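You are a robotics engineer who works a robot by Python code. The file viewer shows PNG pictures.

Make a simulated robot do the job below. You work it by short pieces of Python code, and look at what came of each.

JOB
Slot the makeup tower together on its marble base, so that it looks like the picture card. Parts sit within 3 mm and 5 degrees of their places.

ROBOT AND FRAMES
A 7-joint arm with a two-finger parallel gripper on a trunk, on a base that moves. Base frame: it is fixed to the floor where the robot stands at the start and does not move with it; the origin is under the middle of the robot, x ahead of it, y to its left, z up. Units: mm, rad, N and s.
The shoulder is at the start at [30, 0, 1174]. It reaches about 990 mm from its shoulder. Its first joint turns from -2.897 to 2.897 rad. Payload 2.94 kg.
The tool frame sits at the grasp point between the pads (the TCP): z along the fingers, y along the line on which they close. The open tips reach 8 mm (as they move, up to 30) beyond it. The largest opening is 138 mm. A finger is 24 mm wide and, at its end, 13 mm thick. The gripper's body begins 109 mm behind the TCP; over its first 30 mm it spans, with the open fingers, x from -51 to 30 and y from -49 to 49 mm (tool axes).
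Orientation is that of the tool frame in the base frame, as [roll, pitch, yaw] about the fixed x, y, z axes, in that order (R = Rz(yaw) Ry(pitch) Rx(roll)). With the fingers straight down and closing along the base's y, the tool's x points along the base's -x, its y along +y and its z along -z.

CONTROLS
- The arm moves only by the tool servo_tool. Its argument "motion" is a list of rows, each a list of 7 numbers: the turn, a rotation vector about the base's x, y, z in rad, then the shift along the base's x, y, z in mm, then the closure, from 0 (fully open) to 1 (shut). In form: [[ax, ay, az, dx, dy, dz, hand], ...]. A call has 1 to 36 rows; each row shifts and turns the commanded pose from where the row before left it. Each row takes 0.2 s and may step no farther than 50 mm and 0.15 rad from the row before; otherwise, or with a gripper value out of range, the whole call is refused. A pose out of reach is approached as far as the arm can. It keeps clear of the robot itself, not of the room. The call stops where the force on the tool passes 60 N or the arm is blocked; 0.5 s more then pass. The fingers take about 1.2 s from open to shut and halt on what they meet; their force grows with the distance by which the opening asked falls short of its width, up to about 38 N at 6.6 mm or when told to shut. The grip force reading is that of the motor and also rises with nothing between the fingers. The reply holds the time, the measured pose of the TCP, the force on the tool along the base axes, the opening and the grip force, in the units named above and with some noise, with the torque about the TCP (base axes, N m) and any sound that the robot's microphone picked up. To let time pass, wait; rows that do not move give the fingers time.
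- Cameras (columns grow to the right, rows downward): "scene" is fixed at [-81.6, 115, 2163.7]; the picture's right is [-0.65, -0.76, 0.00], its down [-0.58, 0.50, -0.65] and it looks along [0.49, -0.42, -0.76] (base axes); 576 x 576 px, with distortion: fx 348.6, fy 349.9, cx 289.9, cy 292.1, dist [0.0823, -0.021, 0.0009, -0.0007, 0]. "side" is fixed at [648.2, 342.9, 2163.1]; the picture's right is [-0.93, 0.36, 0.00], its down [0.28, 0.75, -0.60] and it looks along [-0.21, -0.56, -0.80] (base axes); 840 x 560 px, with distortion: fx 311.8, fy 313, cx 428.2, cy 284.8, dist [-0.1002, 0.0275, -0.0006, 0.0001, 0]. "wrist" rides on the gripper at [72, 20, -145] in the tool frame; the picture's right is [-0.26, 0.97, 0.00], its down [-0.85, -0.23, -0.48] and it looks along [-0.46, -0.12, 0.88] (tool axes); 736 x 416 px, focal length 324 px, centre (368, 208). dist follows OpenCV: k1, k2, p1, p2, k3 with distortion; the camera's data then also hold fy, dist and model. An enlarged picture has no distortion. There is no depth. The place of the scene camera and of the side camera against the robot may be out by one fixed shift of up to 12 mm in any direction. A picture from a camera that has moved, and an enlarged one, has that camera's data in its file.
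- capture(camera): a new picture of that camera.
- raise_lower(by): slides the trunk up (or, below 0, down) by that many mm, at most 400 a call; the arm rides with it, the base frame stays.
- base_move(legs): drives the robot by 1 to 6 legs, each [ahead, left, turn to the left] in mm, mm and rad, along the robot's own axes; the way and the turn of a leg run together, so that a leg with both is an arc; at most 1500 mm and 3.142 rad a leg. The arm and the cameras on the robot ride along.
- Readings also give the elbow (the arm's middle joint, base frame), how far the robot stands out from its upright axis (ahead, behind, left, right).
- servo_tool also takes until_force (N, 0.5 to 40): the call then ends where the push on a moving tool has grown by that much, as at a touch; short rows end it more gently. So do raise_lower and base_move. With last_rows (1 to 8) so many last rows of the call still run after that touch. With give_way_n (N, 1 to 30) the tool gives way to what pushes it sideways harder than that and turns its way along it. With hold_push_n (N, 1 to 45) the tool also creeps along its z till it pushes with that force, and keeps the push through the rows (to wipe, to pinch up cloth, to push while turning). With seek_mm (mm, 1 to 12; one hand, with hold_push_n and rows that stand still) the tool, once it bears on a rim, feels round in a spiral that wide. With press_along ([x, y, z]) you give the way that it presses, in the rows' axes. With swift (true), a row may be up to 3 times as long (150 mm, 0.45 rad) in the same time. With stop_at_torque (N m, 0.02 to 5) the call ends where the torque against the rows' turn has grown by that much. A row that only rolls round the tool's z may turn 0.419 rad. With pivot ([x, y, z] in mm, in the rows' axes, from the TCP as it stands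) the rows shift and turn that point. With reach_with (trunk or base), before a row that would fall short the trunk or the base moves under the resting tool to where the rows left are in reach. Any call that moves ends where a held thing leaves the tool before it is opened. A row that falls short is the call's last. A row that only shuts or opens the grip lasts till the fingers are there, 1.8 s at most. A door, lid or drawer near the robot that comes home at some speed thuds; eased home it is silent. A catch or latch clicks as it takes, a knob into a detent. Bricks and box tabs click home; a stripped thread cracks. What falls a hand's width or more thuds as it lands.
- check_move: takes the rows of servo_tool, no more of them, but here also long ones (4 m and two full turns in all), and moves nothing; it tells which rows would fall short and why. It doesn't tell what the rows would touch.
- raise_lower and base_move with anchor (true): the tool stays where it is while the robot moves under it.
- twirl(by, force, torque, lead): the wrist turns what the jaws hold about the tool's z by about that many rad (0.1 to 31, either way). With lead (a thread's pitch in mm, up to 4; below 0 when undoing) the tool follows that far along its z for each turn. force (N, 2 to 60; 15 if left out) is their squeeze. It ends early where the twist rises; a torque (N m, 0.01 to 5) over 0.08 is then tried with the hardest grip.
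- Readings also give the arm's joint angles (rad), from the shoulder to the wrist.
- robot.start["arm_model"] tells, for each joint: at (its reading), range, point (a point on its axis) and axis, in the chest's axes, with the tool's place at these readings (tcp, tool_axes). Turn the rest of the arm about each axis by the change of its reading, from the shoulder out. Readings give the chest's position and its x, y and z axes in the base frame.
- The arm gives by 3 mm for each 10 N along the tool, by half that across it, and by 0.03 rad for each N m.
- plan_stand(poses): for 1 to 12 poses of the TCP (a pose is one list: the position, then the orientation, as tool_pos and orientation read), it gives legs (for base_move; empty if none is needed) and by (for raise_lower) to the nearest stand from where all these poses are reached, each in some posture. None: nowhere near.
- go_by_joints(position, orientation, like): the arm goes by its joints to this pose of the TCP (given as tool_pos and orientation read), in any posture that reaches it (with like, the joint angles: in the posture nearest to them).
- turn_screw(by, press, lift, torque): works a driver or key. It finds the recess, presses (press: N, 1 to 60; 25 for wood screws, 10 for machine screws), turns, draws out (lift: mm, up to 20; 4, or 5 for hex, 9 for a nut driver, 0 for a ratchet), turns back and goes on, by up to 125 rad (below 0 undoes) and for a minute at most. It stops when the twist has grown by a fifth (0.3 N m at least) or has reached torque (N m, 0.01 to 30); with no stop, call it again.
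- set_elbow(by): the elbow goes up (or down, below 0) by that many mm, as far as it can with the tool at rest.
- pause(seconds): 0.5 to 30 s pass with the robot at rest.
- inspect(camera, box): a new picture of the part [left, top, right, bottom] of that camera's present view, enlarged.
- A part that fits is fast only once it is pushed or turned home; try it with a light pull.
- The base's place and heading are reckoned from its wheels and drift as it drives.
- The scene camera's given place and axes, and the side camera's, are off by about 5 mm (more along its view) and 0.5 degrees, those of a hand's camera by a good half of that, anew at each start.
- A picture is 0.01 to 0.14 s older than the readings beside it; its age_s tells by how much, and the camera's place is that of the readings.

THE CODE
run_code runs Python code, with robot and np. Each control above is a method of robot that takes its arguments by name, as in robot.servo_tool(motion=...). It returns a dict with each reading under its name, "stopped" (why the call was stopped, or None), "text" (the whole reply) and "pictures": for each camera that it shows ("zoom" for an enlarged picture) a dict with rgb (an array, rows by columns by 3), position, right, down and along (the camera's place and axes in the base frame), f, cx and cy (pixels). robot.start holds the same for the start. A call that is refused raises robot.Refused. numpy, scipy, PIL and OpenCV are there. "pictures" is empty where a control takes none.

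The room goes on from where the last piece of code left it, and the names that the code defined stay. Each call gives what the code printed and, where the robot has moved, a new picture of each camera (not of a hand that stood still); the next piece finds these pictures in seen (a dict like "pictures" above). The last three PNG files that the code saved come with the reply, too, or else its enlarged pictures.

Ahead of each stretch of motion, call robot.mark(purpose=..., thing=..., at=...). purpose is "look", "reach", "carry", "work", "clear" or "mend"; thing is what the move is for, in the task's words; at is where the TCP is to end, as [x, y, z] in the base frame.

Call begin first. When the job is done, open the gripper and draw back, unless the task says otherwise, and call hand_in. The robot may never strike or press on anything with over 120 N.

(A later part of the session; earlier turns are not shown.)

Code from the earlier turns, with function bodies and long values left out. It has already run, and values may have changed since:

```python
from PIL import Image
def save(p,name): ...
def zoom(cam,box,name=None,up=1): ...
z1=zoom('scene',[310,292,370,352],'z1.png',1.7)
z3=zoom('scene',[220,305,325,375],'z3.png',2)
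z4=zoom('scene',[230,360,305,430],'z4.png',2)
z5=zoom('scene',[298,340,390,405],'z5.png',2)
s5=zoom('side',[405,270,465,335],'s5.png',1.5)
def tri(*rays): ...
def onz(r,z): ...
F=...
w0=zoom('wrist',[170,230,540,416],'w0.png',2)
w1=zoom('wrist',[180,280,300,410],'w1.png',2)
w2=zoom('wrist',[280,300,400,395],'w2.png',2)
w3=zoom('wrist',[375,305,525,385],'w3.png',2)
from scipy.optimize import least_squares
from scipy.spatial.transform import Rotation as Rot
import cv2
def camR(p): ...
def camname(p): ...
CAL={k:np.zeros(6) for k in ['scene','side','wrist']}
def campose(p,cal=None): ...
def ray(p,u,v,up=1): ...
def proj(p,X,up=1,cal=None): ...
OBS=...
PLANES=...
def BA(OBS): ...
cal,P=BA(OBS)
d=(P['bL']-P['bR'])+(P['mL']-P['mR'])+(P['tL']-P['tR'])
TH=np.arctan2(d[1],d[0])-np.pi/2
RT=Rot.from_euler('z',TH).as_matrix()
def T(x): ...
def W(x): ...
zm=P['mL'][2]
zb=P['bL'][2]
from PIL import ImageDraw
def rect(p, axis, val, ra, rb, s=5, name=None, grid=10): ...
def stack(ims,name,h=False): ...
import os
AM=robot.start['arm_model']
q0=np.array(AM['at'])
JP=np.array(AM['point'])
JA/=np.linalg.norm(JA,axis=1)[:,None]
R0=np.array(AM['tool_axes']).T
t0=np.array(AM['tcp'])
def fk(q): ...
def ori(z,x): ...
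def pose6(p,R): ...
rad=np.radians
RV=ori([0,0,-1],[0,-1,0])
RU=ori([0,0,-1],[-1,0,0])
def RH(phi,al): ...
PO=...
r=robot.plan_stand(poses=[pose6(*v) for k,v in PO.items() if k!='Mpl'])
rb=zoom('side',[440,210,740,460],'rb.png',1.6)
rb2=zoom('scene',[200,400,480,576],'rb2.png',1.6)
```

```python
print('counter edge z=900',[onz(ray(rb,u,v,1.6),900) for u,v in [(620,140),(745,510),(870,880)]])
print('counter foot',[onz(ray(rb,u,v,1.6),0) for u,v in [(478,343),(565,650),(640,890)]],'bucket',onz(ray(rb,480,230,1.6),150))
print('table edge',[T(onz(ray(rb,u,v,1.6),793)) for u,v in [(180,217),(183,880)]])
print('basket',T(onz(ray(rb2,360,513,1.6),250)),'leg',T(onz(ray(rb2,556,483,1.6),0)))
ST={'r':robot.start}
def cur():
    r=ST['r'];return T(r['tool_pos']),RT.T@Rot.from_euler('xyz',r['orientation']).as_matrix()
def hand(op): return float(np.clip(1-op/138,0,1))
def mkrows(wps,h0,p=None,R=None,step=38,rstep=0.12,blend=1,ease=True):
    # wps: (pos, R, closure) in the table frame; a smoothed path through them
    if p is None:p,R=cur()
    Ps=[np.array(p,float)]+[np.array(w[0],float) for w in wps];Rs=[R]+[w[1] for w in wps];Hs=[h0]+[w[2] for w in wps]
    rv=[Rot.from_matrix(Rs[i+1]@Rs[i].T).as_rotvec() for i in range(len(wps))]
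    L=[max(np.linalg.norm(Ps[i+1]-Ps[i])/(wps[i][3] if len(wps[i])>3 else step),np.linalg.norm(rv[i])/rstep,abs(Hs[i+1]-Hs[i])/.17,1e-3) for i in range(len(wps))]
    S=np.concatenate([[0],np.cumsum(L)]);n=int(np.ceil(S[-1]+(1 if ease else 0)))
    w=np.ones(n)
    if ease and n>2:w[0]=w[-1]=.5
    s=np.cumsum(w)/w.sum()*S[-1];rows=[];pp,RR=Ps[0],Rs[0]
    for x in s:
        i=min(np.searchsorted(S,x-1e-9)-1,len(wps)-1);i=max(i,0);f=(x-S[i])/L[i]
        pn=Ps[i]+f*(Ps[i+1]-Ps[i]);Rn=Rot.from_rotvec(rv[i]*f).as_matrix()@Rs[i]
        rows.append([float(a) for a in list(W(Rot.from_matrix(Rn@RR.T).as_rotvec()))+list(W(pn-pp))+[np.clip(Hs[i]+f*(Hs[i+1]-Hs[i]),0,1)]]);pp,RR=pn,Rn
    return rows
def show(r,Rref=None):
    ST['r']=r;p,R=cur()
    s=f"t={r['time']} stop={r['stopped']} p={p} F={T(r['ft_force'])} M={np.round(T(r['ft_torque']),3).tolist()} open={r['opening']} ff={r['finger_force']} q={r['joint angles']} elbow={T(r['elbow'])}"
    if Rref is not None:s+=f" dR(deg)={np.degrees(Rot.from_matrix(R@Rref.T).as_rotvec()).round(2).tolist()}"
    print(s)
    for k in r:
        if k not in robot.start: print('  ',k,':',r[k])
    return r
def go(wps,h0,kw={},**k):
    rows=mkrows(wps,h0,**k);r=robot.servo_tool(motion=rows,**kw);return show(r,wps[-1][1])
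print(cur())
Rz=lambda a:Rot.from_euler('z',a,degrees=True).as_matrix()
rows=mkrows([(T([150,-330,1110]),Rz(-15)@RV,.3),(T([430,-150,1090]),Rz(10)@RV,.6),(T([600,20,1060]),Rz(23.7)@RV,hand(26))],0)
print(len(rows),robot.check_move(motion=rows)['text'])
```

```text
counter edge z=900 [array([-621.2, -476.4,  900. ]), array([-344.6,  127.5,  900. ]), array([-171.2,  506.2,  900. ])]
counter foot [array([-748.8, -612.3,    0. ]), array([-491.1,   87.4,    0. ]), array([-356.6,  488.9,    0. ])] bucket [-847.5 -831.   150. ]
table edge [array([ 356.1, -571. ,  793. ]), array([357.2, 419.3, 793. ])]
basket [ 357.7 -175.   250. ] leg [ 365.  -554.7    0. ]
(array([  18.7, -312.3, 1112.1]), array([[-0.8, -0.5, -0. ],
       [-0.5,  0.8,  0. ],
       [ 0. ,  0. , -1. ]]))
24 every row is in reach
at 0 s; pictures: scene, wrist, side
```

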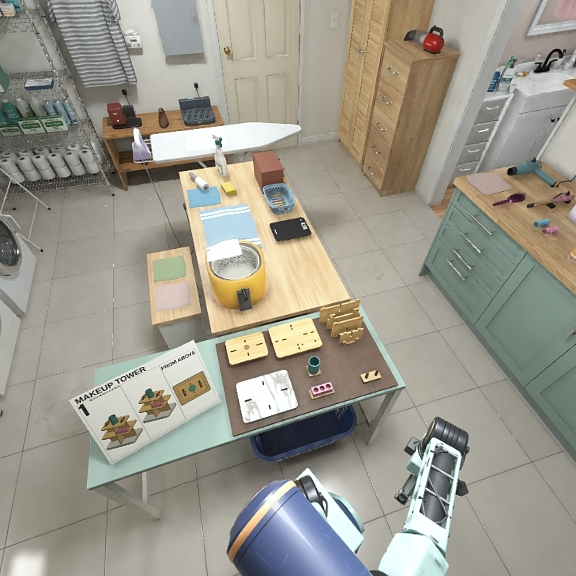

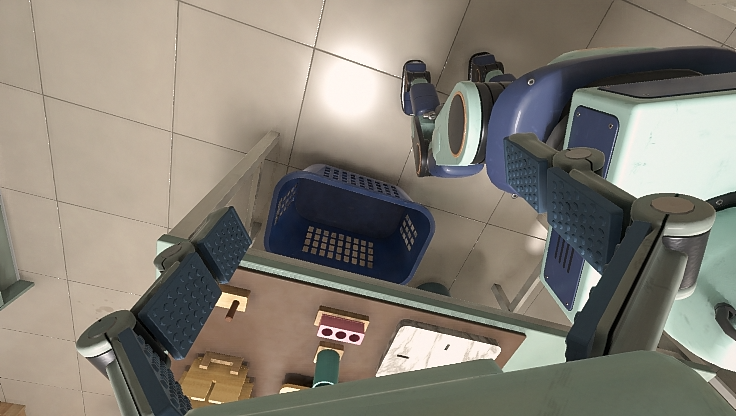

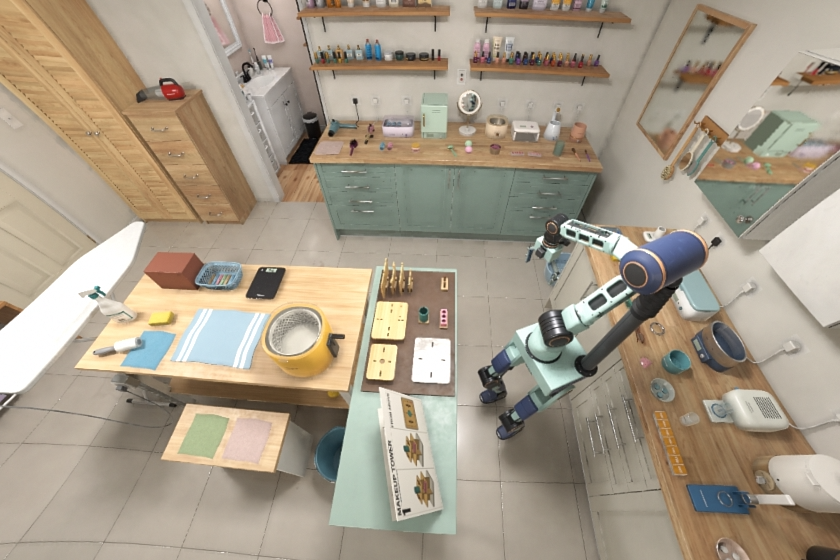

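```python
th=TH;tgt=W([45,-460,0])[:2]
V=np.array([[np.sin(th)/th,-(1-np.cos(th))/th],[(1-np.cos(th))/th,np.sin(th)/th]]);al=np.linalg.solve(V,tgt);print(tgt,al)
robot.mark(purpose='reach',thing='long lower panel',at=list(W([742.6,-434,915])))
r=show(robot.base_move(legs=[[float(al[0]),float(al[1]),float(th)]]));print(r['text']);print(T(r['chest position']))
```

```text
[-143.7 -439.3] [ -50.8 -462.7]
t=4.6 stop=None p=[ -72.  -739.9 1111.8] F=[ 0.8 -0.2  0.1] M=[-0.026, 0.01, 0.0] open=137.9 ff=0.1 q=[0.325, -0.66, -1.262, 2.187, -0.67, 1.276, -1.438] elbow=[-141.5 -412.  1465. ]
time: 4.6
tool_pos: [-363.3, -648.6, 1111.8]
orientation: [3.127, -0.012, 2.879]
ft_force: [0.7, -0.5, 0.1]
ft_torque: [-0.02, 0.02, 0.0]
opening: 137.9
finger_force: 0.1
joint angles: [0.325, -0.66, -1.262, 2.187, -0.67, 1.276, -1.438]
elbow: [-295.2, -320.4, 1465.0]
trunk travel left (down, up): [-394.0, 60.0]
robot x, y, heading: [-146.2, -426.4, -0.424]
stands out: [283.0, 283.0, 283.0, 387.0]
chest position: [-145.1, -426.4, 1174.7]
chest axes: [[0.9114, -0.4115, -0.0001], [0.4115, 0.9114, -0.0002], [0.0002, 0.0002, 1.0]]
[  38.5 -448.8 1174.7]
at 5 s; pictures: scene, wrist, side
```

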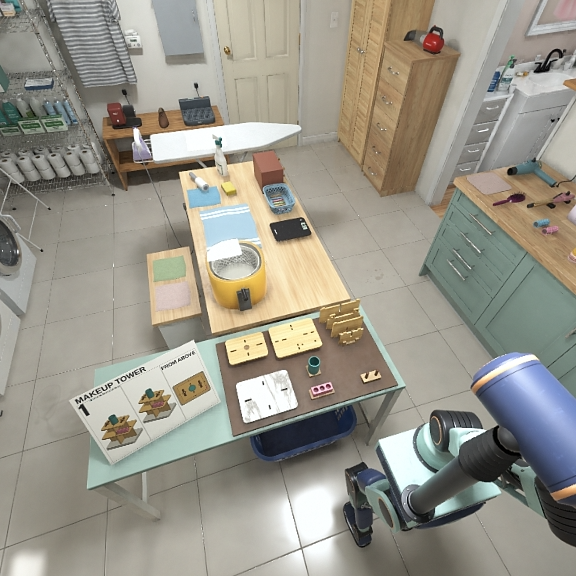

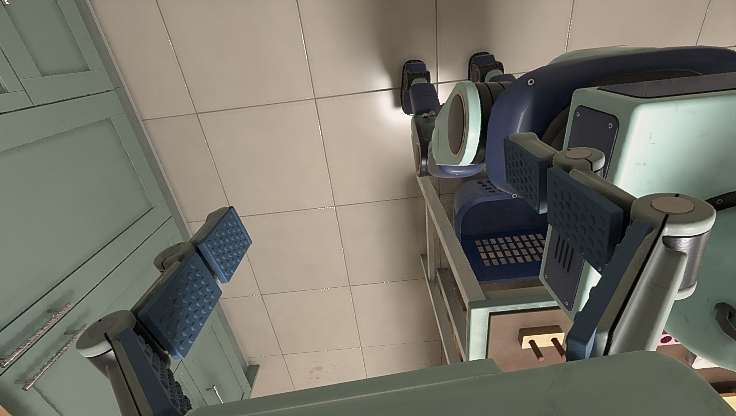

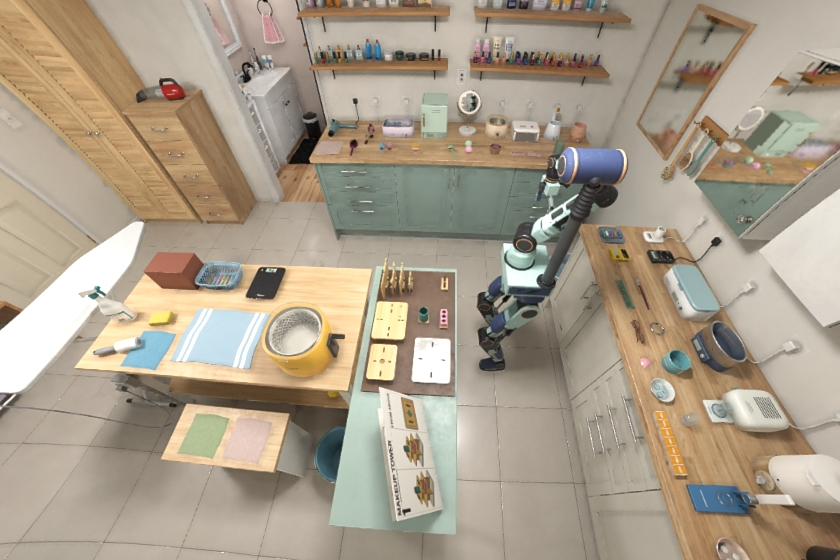

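```python
H26=hand(26)
wps=[([130,-770,1110],Rz(-40)@RV,.3),([340,-650,1085],Rz(-15)@RV,.6),([520,-510,1040],RV,H26)]
print(robot.check_move(motion=mkrows(wps,0))['text'])
r=go(wps,0)
va=robot.capture(camera='wrist')['pictures']['wrist'];ra=r
def mark(p,names,name,up=2,P_=None):
    P_=P_ or P
    I=Image.fromarray(np.asarray(p['rgb']).astype(np.uint8));I=I.resize((int(I.width*up),int(I.height*up)),Image.LANCZOS);D=ImageDraw.Draw(I)
    for n in names:
        u,v=proj(p,P_[n],up);D.line([u-4,v,u+4,v],fill='red');D.line([u,v-4,u,v+4],fill='red');D.text((u+5,v),n,fill='red')
    if name:I.save(name)
    return I
mark(va,P,'va.png');
```

```text
every row is in reach
t=9.2 stop=None p=[ 522.6 -512.4 1039.5] F=[-0.3 -0.1 -0.9] M=[-0.027, -0.012, 0.02] open=25.2 ff=0.0 q=[-2.185, -0.618, -2.042, 1.866, -0.635, 1.063, -1.182] elbow=[ 219.4 -611.4 1459.5] dR(deg)=[-0.11, 0.03, 0.14]
   joints allow a turn about the tool's z of : [4.363, -2.094]
at 9 s; pictures: scene, wrist, side, va.png
```

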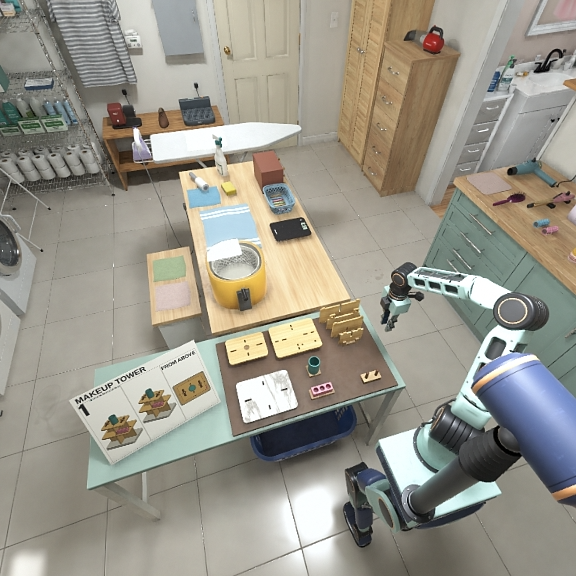

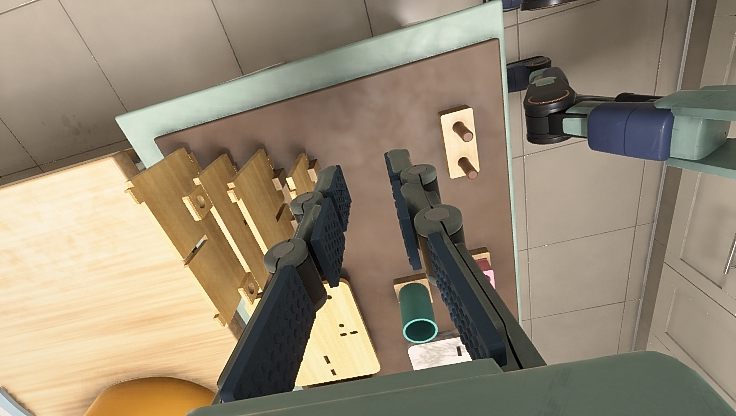

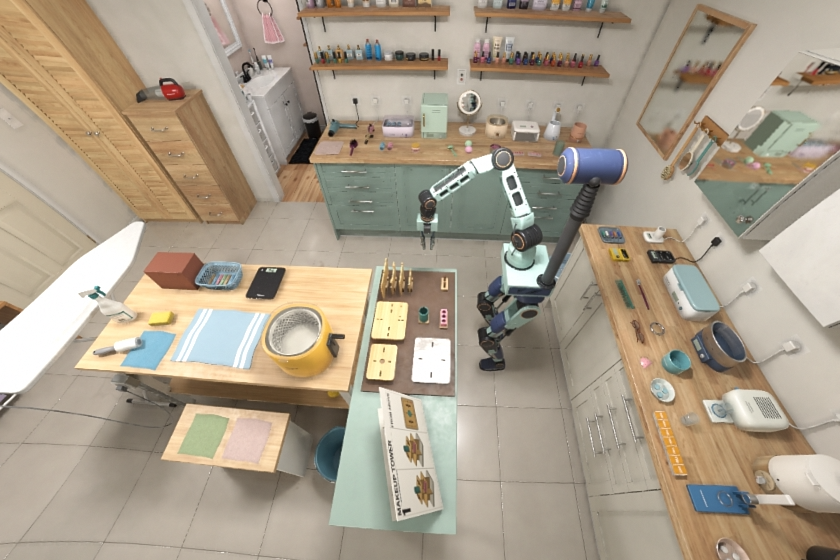

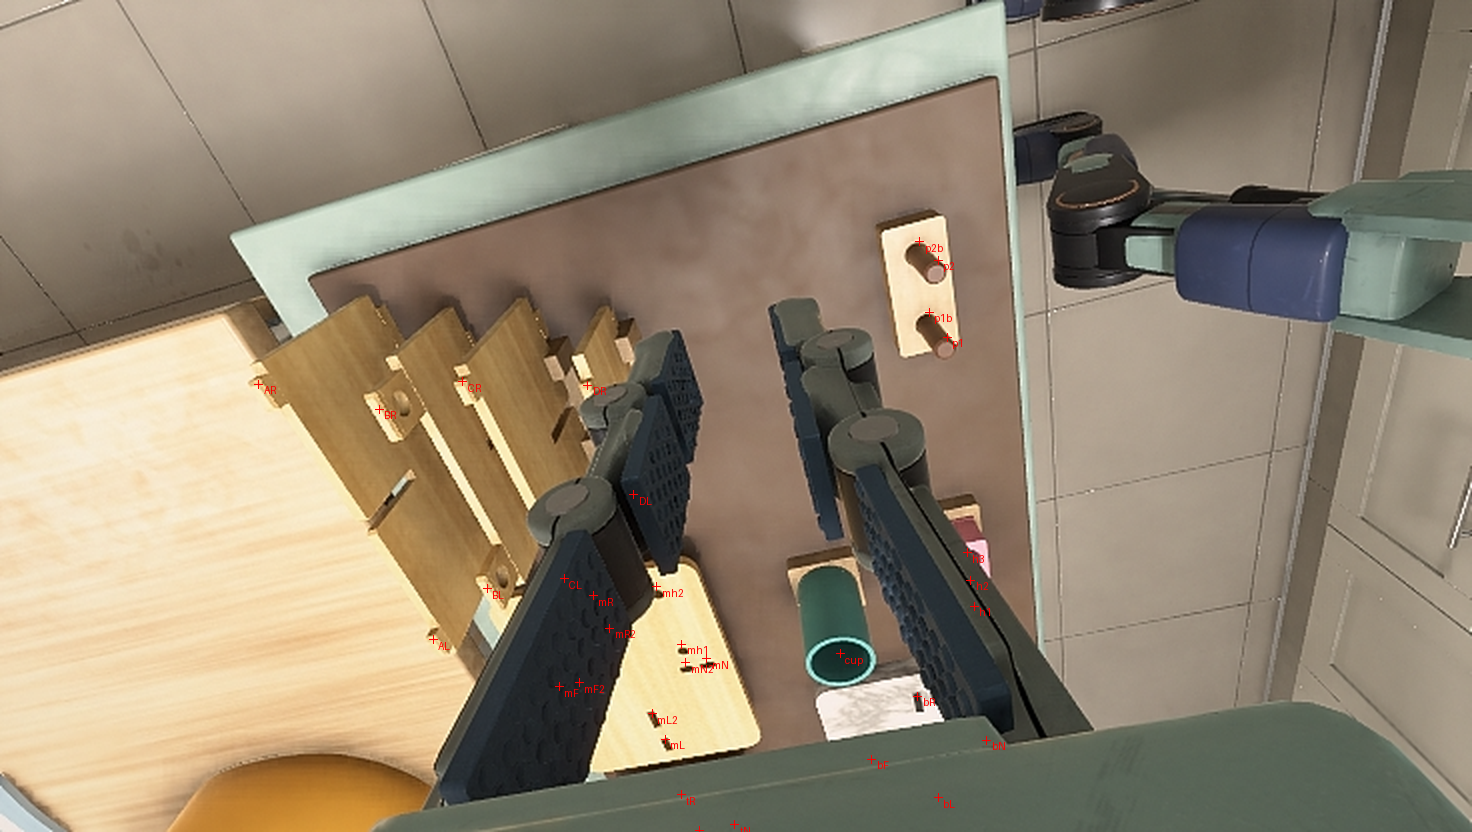

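```python
SZ={'scene':(576,576),'side':(840,560),'wrist':(736,416)}
def rawpx(p,X):
    o,R=campose(p);d=(np.array(X,float)-o)@R;x,y=d[0]/d[2],d[1]/d[2]
    if p.get('dist') is not None:
        k1,k2,p1,p2,k3=p['dist'];r2=x*x+y*y;f=1+k1*r2+k2*r2*r2;x,y=x*f+2*p1*x*y+p2*(r2+2*x*x),y*f+p1*(r2+2*y*y)+2*p2*x*y
    return p['cx']+p['f']*x,p['cy']+p.get('fy',p['f'])*y
FULL={c:robot.capture(camera=c)['pictures'][c] for c in ['scene','side']}
print([k for k in FULL['side']])
def zat(cam,Xt,z=6,name=None,up=1.5):
    p=FULL[cam] if cam!='wrist' else robot.capture(camera='wrist')['pictures']['wrist']
    u,v=rawpx(p,W(Xt));w,h=SZ[cam];a,b=w/z/2,h/z/2
    u=np.clip(u,a,w-a);v=np.clip(v,b,h-b)
    q=robot.inspect(camera=cam,box=[int(round(u-a)),int(round(v-b)),int(round(u+a)),int(round(v+b))])['pictures']['zoom']
    if name:mark(q,[],name,up)
    return q
def tiles():
    out=[]
    for x in range(0,736-183,138):
        for y in range(0,416-103,78):
            out.append(robot.inspect(camera='wrist',box=[x,y,x+184,y+104])['pictures']['zoom'])
    return out
def best(ts,X):
    return min(ts,key=lambda p:np.abs((proj(p,X)-[368,208])/[368,208]).max())
import time;t=time.time();TA=tiles();print(len(TA),time.time()-t,TA[0]['position'],TA[-1]['position'],TA[0]['along'].tolist(),TA[-1]['along'].tolist())
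def sheet(ts,names,name,hw=70,up=2,cols=5):
    I=Image.new('RGB',(cols*2*hw*up,((len(names)-1)//cols+1)*2*hw*up));D=ImageDraw.Draw(I);info={}
    for i,n in enumerate(names):
        p=best(ts,P[n]);u,v=np.round(proj(p,P[n])).astype(int)
        c=Image.fromarray(np.asarray(p['rgb']).astype(np.uint8)).crop((u-hw,v-hw,u+hw,v+hw)).resize((2*hw*up,2*hw*up),Image.LANCZOS)
        ox,oy=(i%cols)*2*hw*up,(i//cols)*2*hw*up;I.paste(c,(ox,oy));D.text((ox+3,oy+3),n,fill='red');D.rectangle([ox,oy,ox+2*hw*up,oy+2*hw*up],outline='black')
        info[n]=(p,(u-hw)*up-ox,(v-hw)*up-oy,up)
    I.save(name);return info
ia=sheet(TA,['p1','p2','cup','mh1','mN','mN2','mL2','mL','bR','AR','AL','BR','BL','CR'],'sa.png')
pc,_=cur()
fa1=zat('side',pc+[0,0,30],8,'fa1.png');fa2=zat('scene',pc+[0,0,50],6,'fa2.png',2)
```

```text
['position', 'right', 'down', 'along', 'f', 'cx', 'cy', 'fy', 'dist', 'model', 'age_s', 'rgb']
25 20.014634370803833 [ 225.4 -736.  1185.2] [ 225.4 -736.  1185.2] [0.2979, 0.3689, -0.8804] [0.2979, 0.3689, -0.8804]
at 9 s; pictures: sa.png, fa1.png, fa2.png
```

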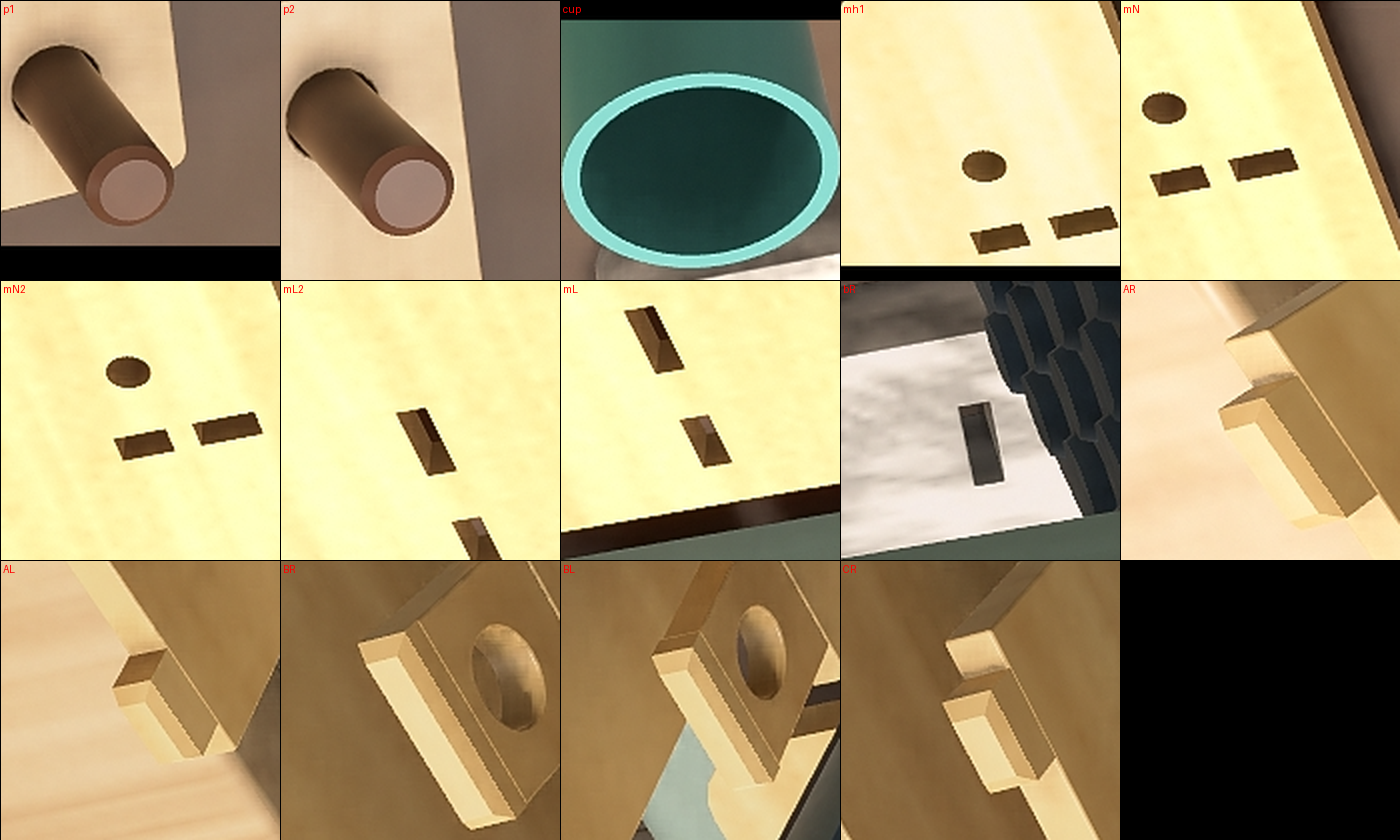

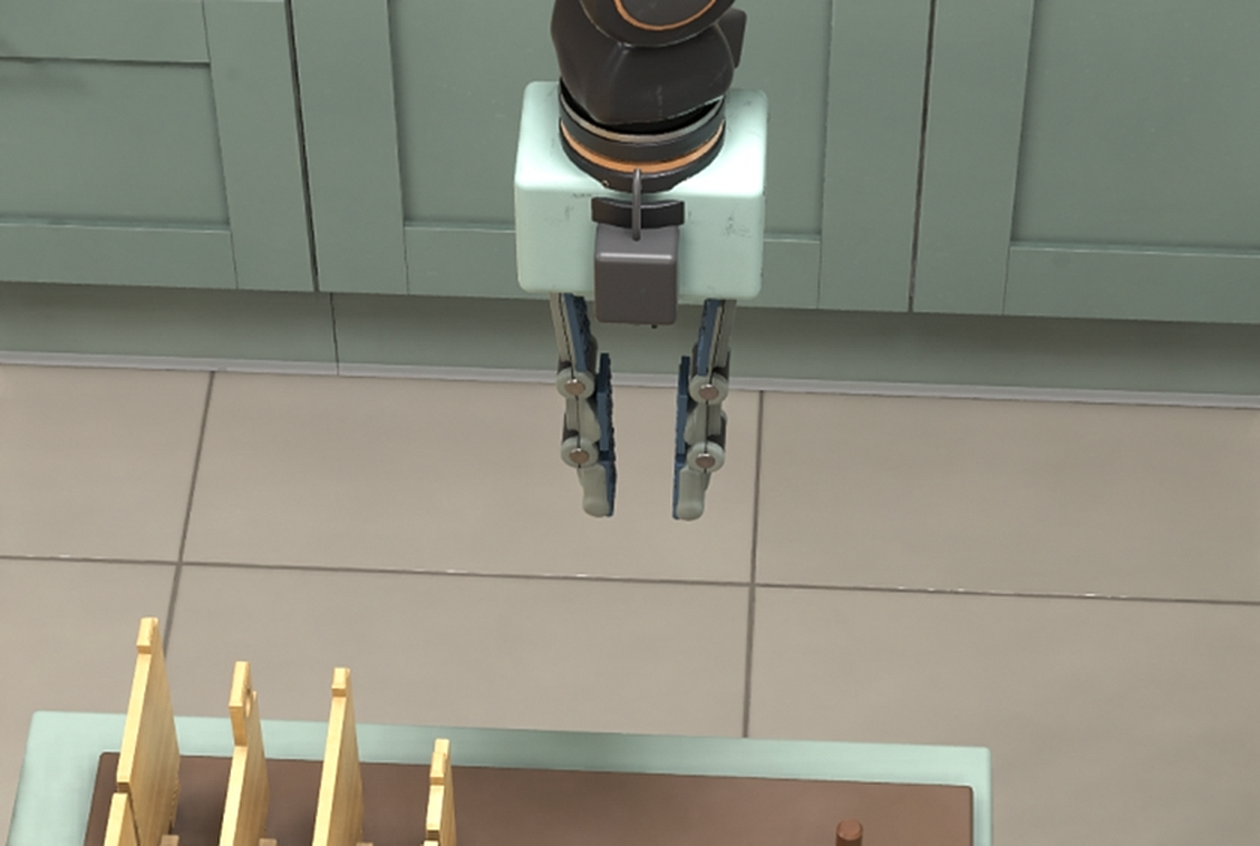

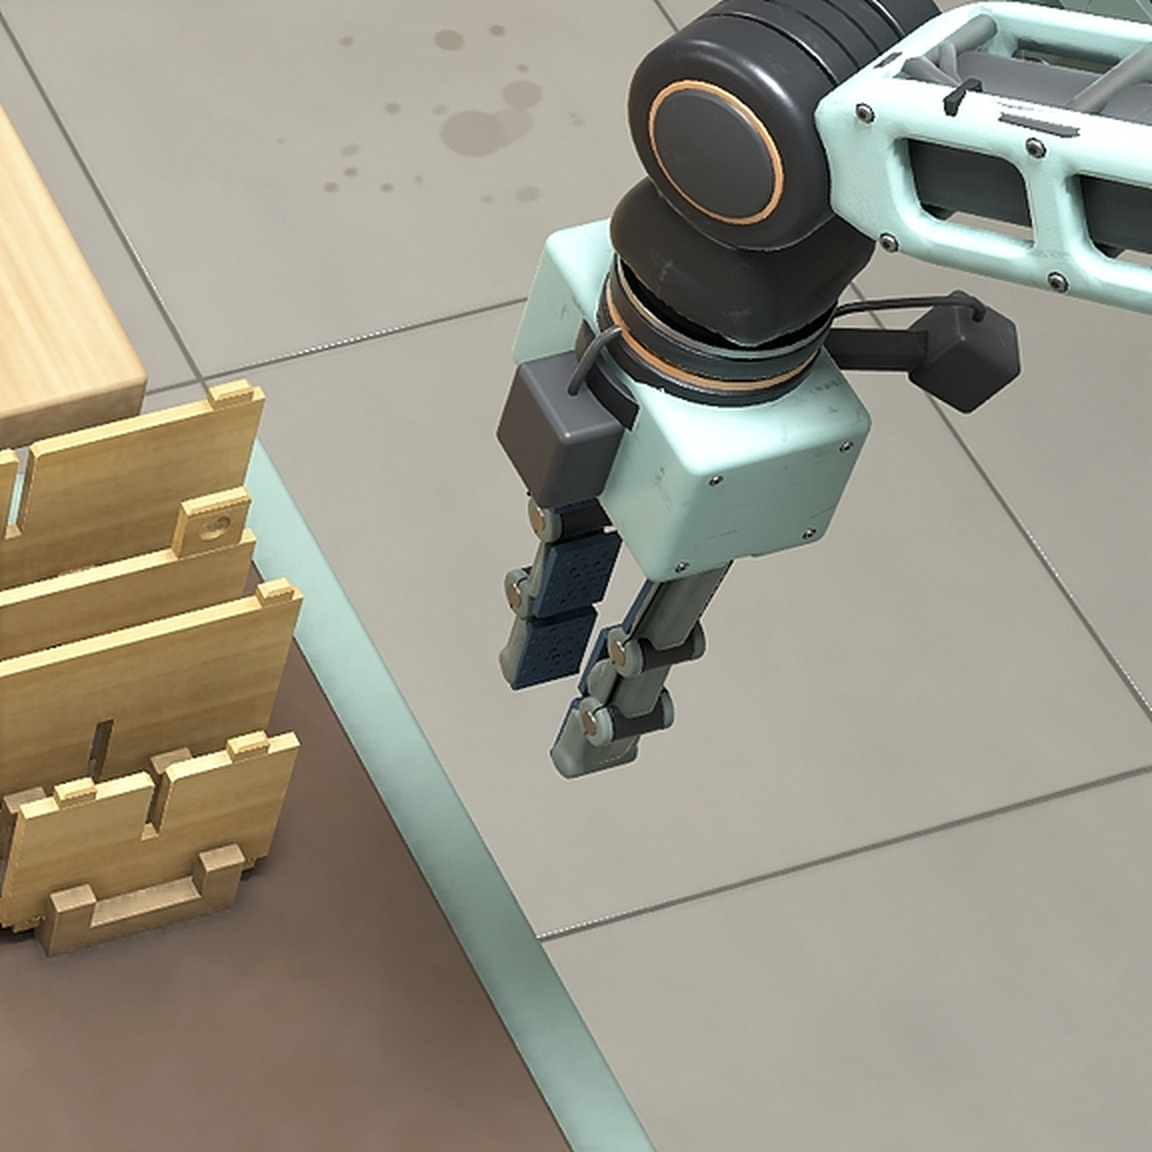

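```python
def addobs(info,d): return [(n,info[n][0],u+info[n][1],v+info[n][2],info[n][3]) for n,(u,v) in d.items()]
OA=addobs(ia,{'p1':(132.5,189.5),'p2':(410.5,194),'cup':(701,170),'mh1':(984,165.5),'mN':(1263.5,164),'mN2':(144,445),'mL2':(426.5,441),'mL':(706,441),'bR':(981.5,444),'AR':(1276,462),'BR':(434,740),'BL':(712,718),'CR':(986,752)})
OF=[(k,)+o for k,v in F.items() for o in v]
def BA(OBS,extra=None,verbose=True):
    names=sorted({o[0] for o in OBS});ix={n:i for i,n in enumerate(names)}
    for o in OBS:campose(o[1])
    views=sorted({tuple(o[1]['position']) for o in OBS if o[1]['_n']=='wrist'});vi={v:i for i,v in enumerate(views)};nv=len(views)
    def un(x): return {'scene':x[:6],'side':x[6:12],'wrist':x[12:18]},x[18:18+6*nv].reshape(-1,6),x[18+6*nv:].reshape(-1,3)
    Rs=np.array([o[1]['_R'] for o in OBS]);Os=np.array([o[1]['position'] for o in OBS],float)
    ci=np.array([['scene','side','wrist'].index(o[1]['_n']) for o in OBS]);vv=np.array([vi.get(tuple(o[1]['position']),nv) for o in OBS]);pi=np.array([ix[o[0]] for o in OBS])
    xy=np.array([[((o[2]+.5)/o[4]-o[1]['cx'])/o[1]['f'],((o[3]+.5)/o[4]-o[1]['cy'])/o[1]['f']] for o in OBS])
    sg=np.array([(0.6 if o[1]['_n']!='wrist' else .25) if o[0][0] in 'ABCDpc' else .2 for o in OBS])
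    def rep(x):
        cal,Vw,X=un(x);c=x[:18].reshape(3,6)[ci]+np.vstack([Vw,np.zeros(6)])[vv]
        d=np.einsum('nij,ni->nj',Rs,X[pi]-Os)-c[:,:3];d=Rot.from_rotvec(c[:,3:]).inv().apply(d)
        return (d[:,:2]-xy*d[:,2:])/np.sqrt(1+(xy**2).sum(1))[:,None]
    def res(x):
        cal,Vw,X=un(x);r=list((rep(x)/sg[:,None]).ravel())
        for k,(st,sr) in {'scene':(12,.015),'side':(12,.015),'wrist':(2,.004)}.items(): r+=list(cal[k][:3]/st)+list(cal[k][3:]/sr)
        r+=list((Vw/np.array([.2]*3+[.001]*3)).ravel())
        for pl in PLANES:
            z=np.array([X[ix[n],2] for n in pl if n in ix]);r+=list((z-z.mean())/.1)
        if extra:r+=list(extra(cal))
        return np.array(r)
    x0=np.concatenate([CAL['scene'],CAL['side'],CAL['wrist'],np.zeros(6*nv)]+[P[n] for n in names])
    s=least_squares(res,x0,x_scale='jac');cal,Vw,X=un(s.x);e=np.linalg.norm(rep(s.x),axis=1)
    C=np.linalg.inv(s.jac.T@s.jac);sd=np.sqrt(np.diag(C))
    print('cost',round(s.cost,1),len(s.fun),'worst',[(OBS[i][0],OBS[i][1]['_n'],round(e[i],2)) for i in np.argsort(-e)[:4]])
    for k in cal: print(k,cal[k][:3].round(2).tolist(),np.degrees(cal[k][3:]).round(2).tolist())
    print('sd wrist',sd[12:15].round(2).tolist(),np.degrees(sd[15:18]).round(2).tolist(),'sd pt',sd[-3:].round(2).tolist())
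    CAL.update(cal);P.update({n:X[ix[n]] for n in names})
BA(OF+OA)
for k in ['AL','AR','bL','bR','mL','mR','p1']:print(k,T(P[k]))
Ac=T((P['AL']+P['AR'])/2)
r=go([(Ac+[0,0,62],RV,H26)],H26)
TB=tiles();vb=robot.capture(camera='wrist')['pictures']['wrist'];mark(vb,P,'vb.png');
```

```text
cost 15.5 213 worst [('BL', 'scene', np.float64(1.12)), ('AR', 'side', np.float64(0.89)), ('AR', 'scene', np.float64(0.6)), ('CL', 'scene', np.float64(0.55))]
scene [-2.57, -3.1, 4.02] [-0.6, -0.03, 0.06]
side [-3.44, 1.92, 0.84] [0.15, -0.23, -0.06]
wrist [0.22, -0.07, -0.13] [-0.02, -0.05, -0.07]
sd wrist [1.97, 1.99, 1.96] [0.11, 0.17, 0.19] sd pt [3.54, 3.41, 3.28]
AL [ 745.4 -345.2  920.6]
AR [ 745.5 -512.4  920.6]
bL [476.9  66.8 814.6]
bR [477.1 -82.3 814.6]
mL [ 690.4 -112.4  835.6]
mR [ 690.9 -279.2  835.6]
p1 [ 427.7 -422.5  857.1]
t=11.2 stop=None p=[ 742.8 -425.9  985.3] F=[ 0.3  0.6 -0.6] M=[0.0, 0.0, 0.01] open=25.2 ff=0.0 q=[-2.852, -1.216, -2.147, 0.812, -0.916, 1.443, -1.211] elbow=[ 404.1 -522.6 1279.7] dR(deg)=[-0.0, 0.15, 0.08]
   joints allow a turn about the tool's z of : [4.189, -1.745]
at 11 s; pictures: scene, wrist, side, vb.png
```

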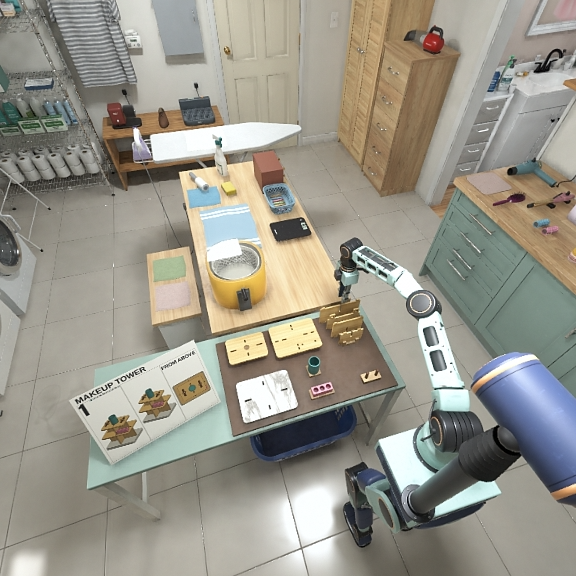

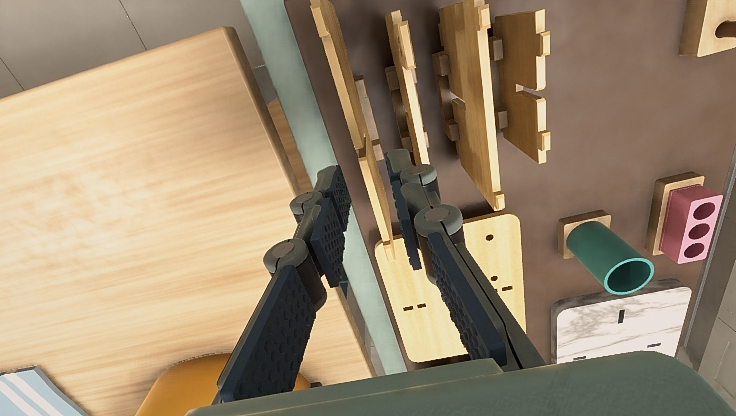

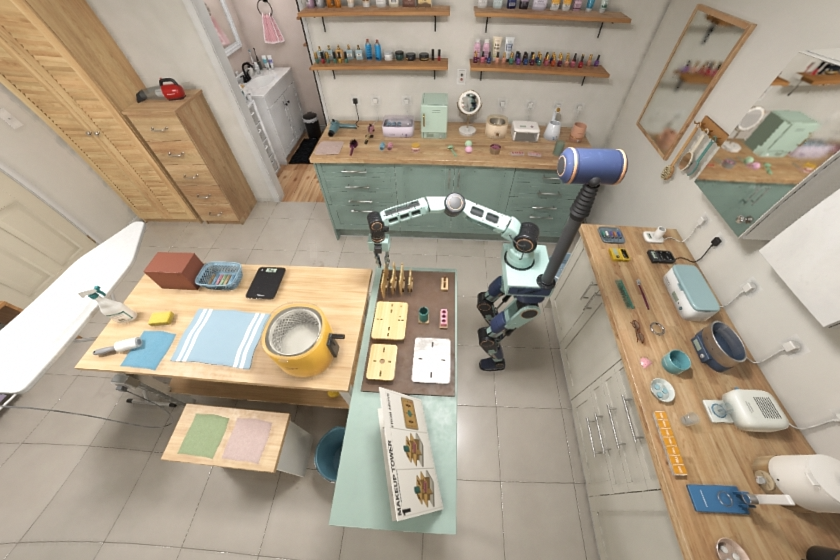

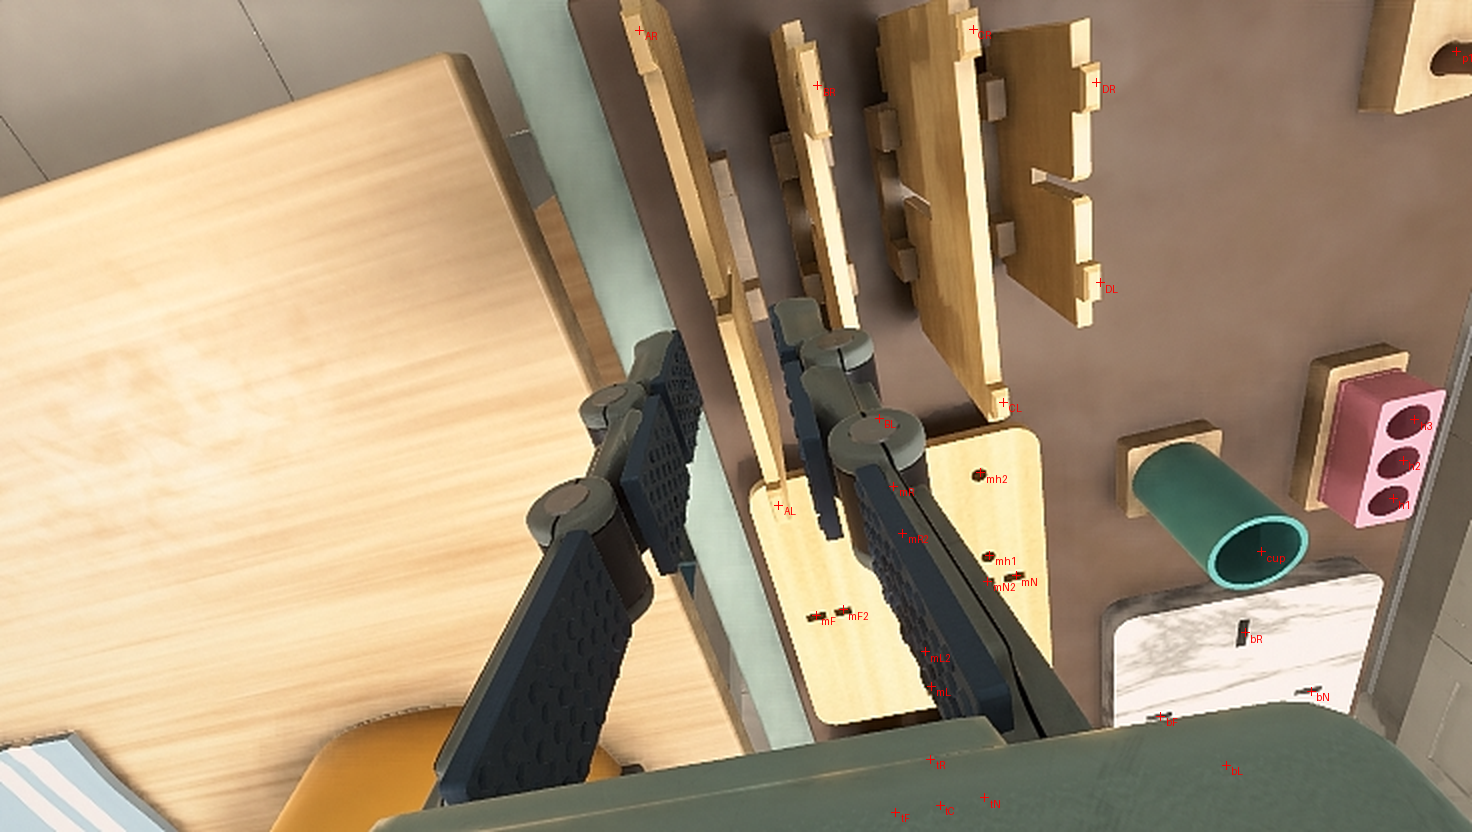

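```python
ib=sheet(TB,['h1','h2','h3','cup','mh1','mh2','mN','mF','mF2','bR','bN','AR','BR','CR','CL','DR','DL'],'sb.png',hw=70)
fb=zoom('wrist',[250,140,480,290],'fb.png',2)
print(robot.check_move(motion=mkrows([(Ac+[0,0,-5],RV,H26)],H26))['text'])
print(robot.check_move(motion=mkrows([([477,-8,1000],RV,H26)],H26))['text'])
```

```text
2.77 times; it has an f, cx and cy of its own (416, 736, 3)
every row is in reach
would fall short: row 8, 9, 10, 11, 12, 13, 14, 15 (row 8: joint 1, 2 at its end (1 is at the shoulder); short by 26.0 mm and 0.0 rad; another posture of the arm reaches the last pose; with reach_with the robot looks for a place from which the rows are in reach)
at 11 s; pictures: scene, wrist, side, sb.png, fb.png
```

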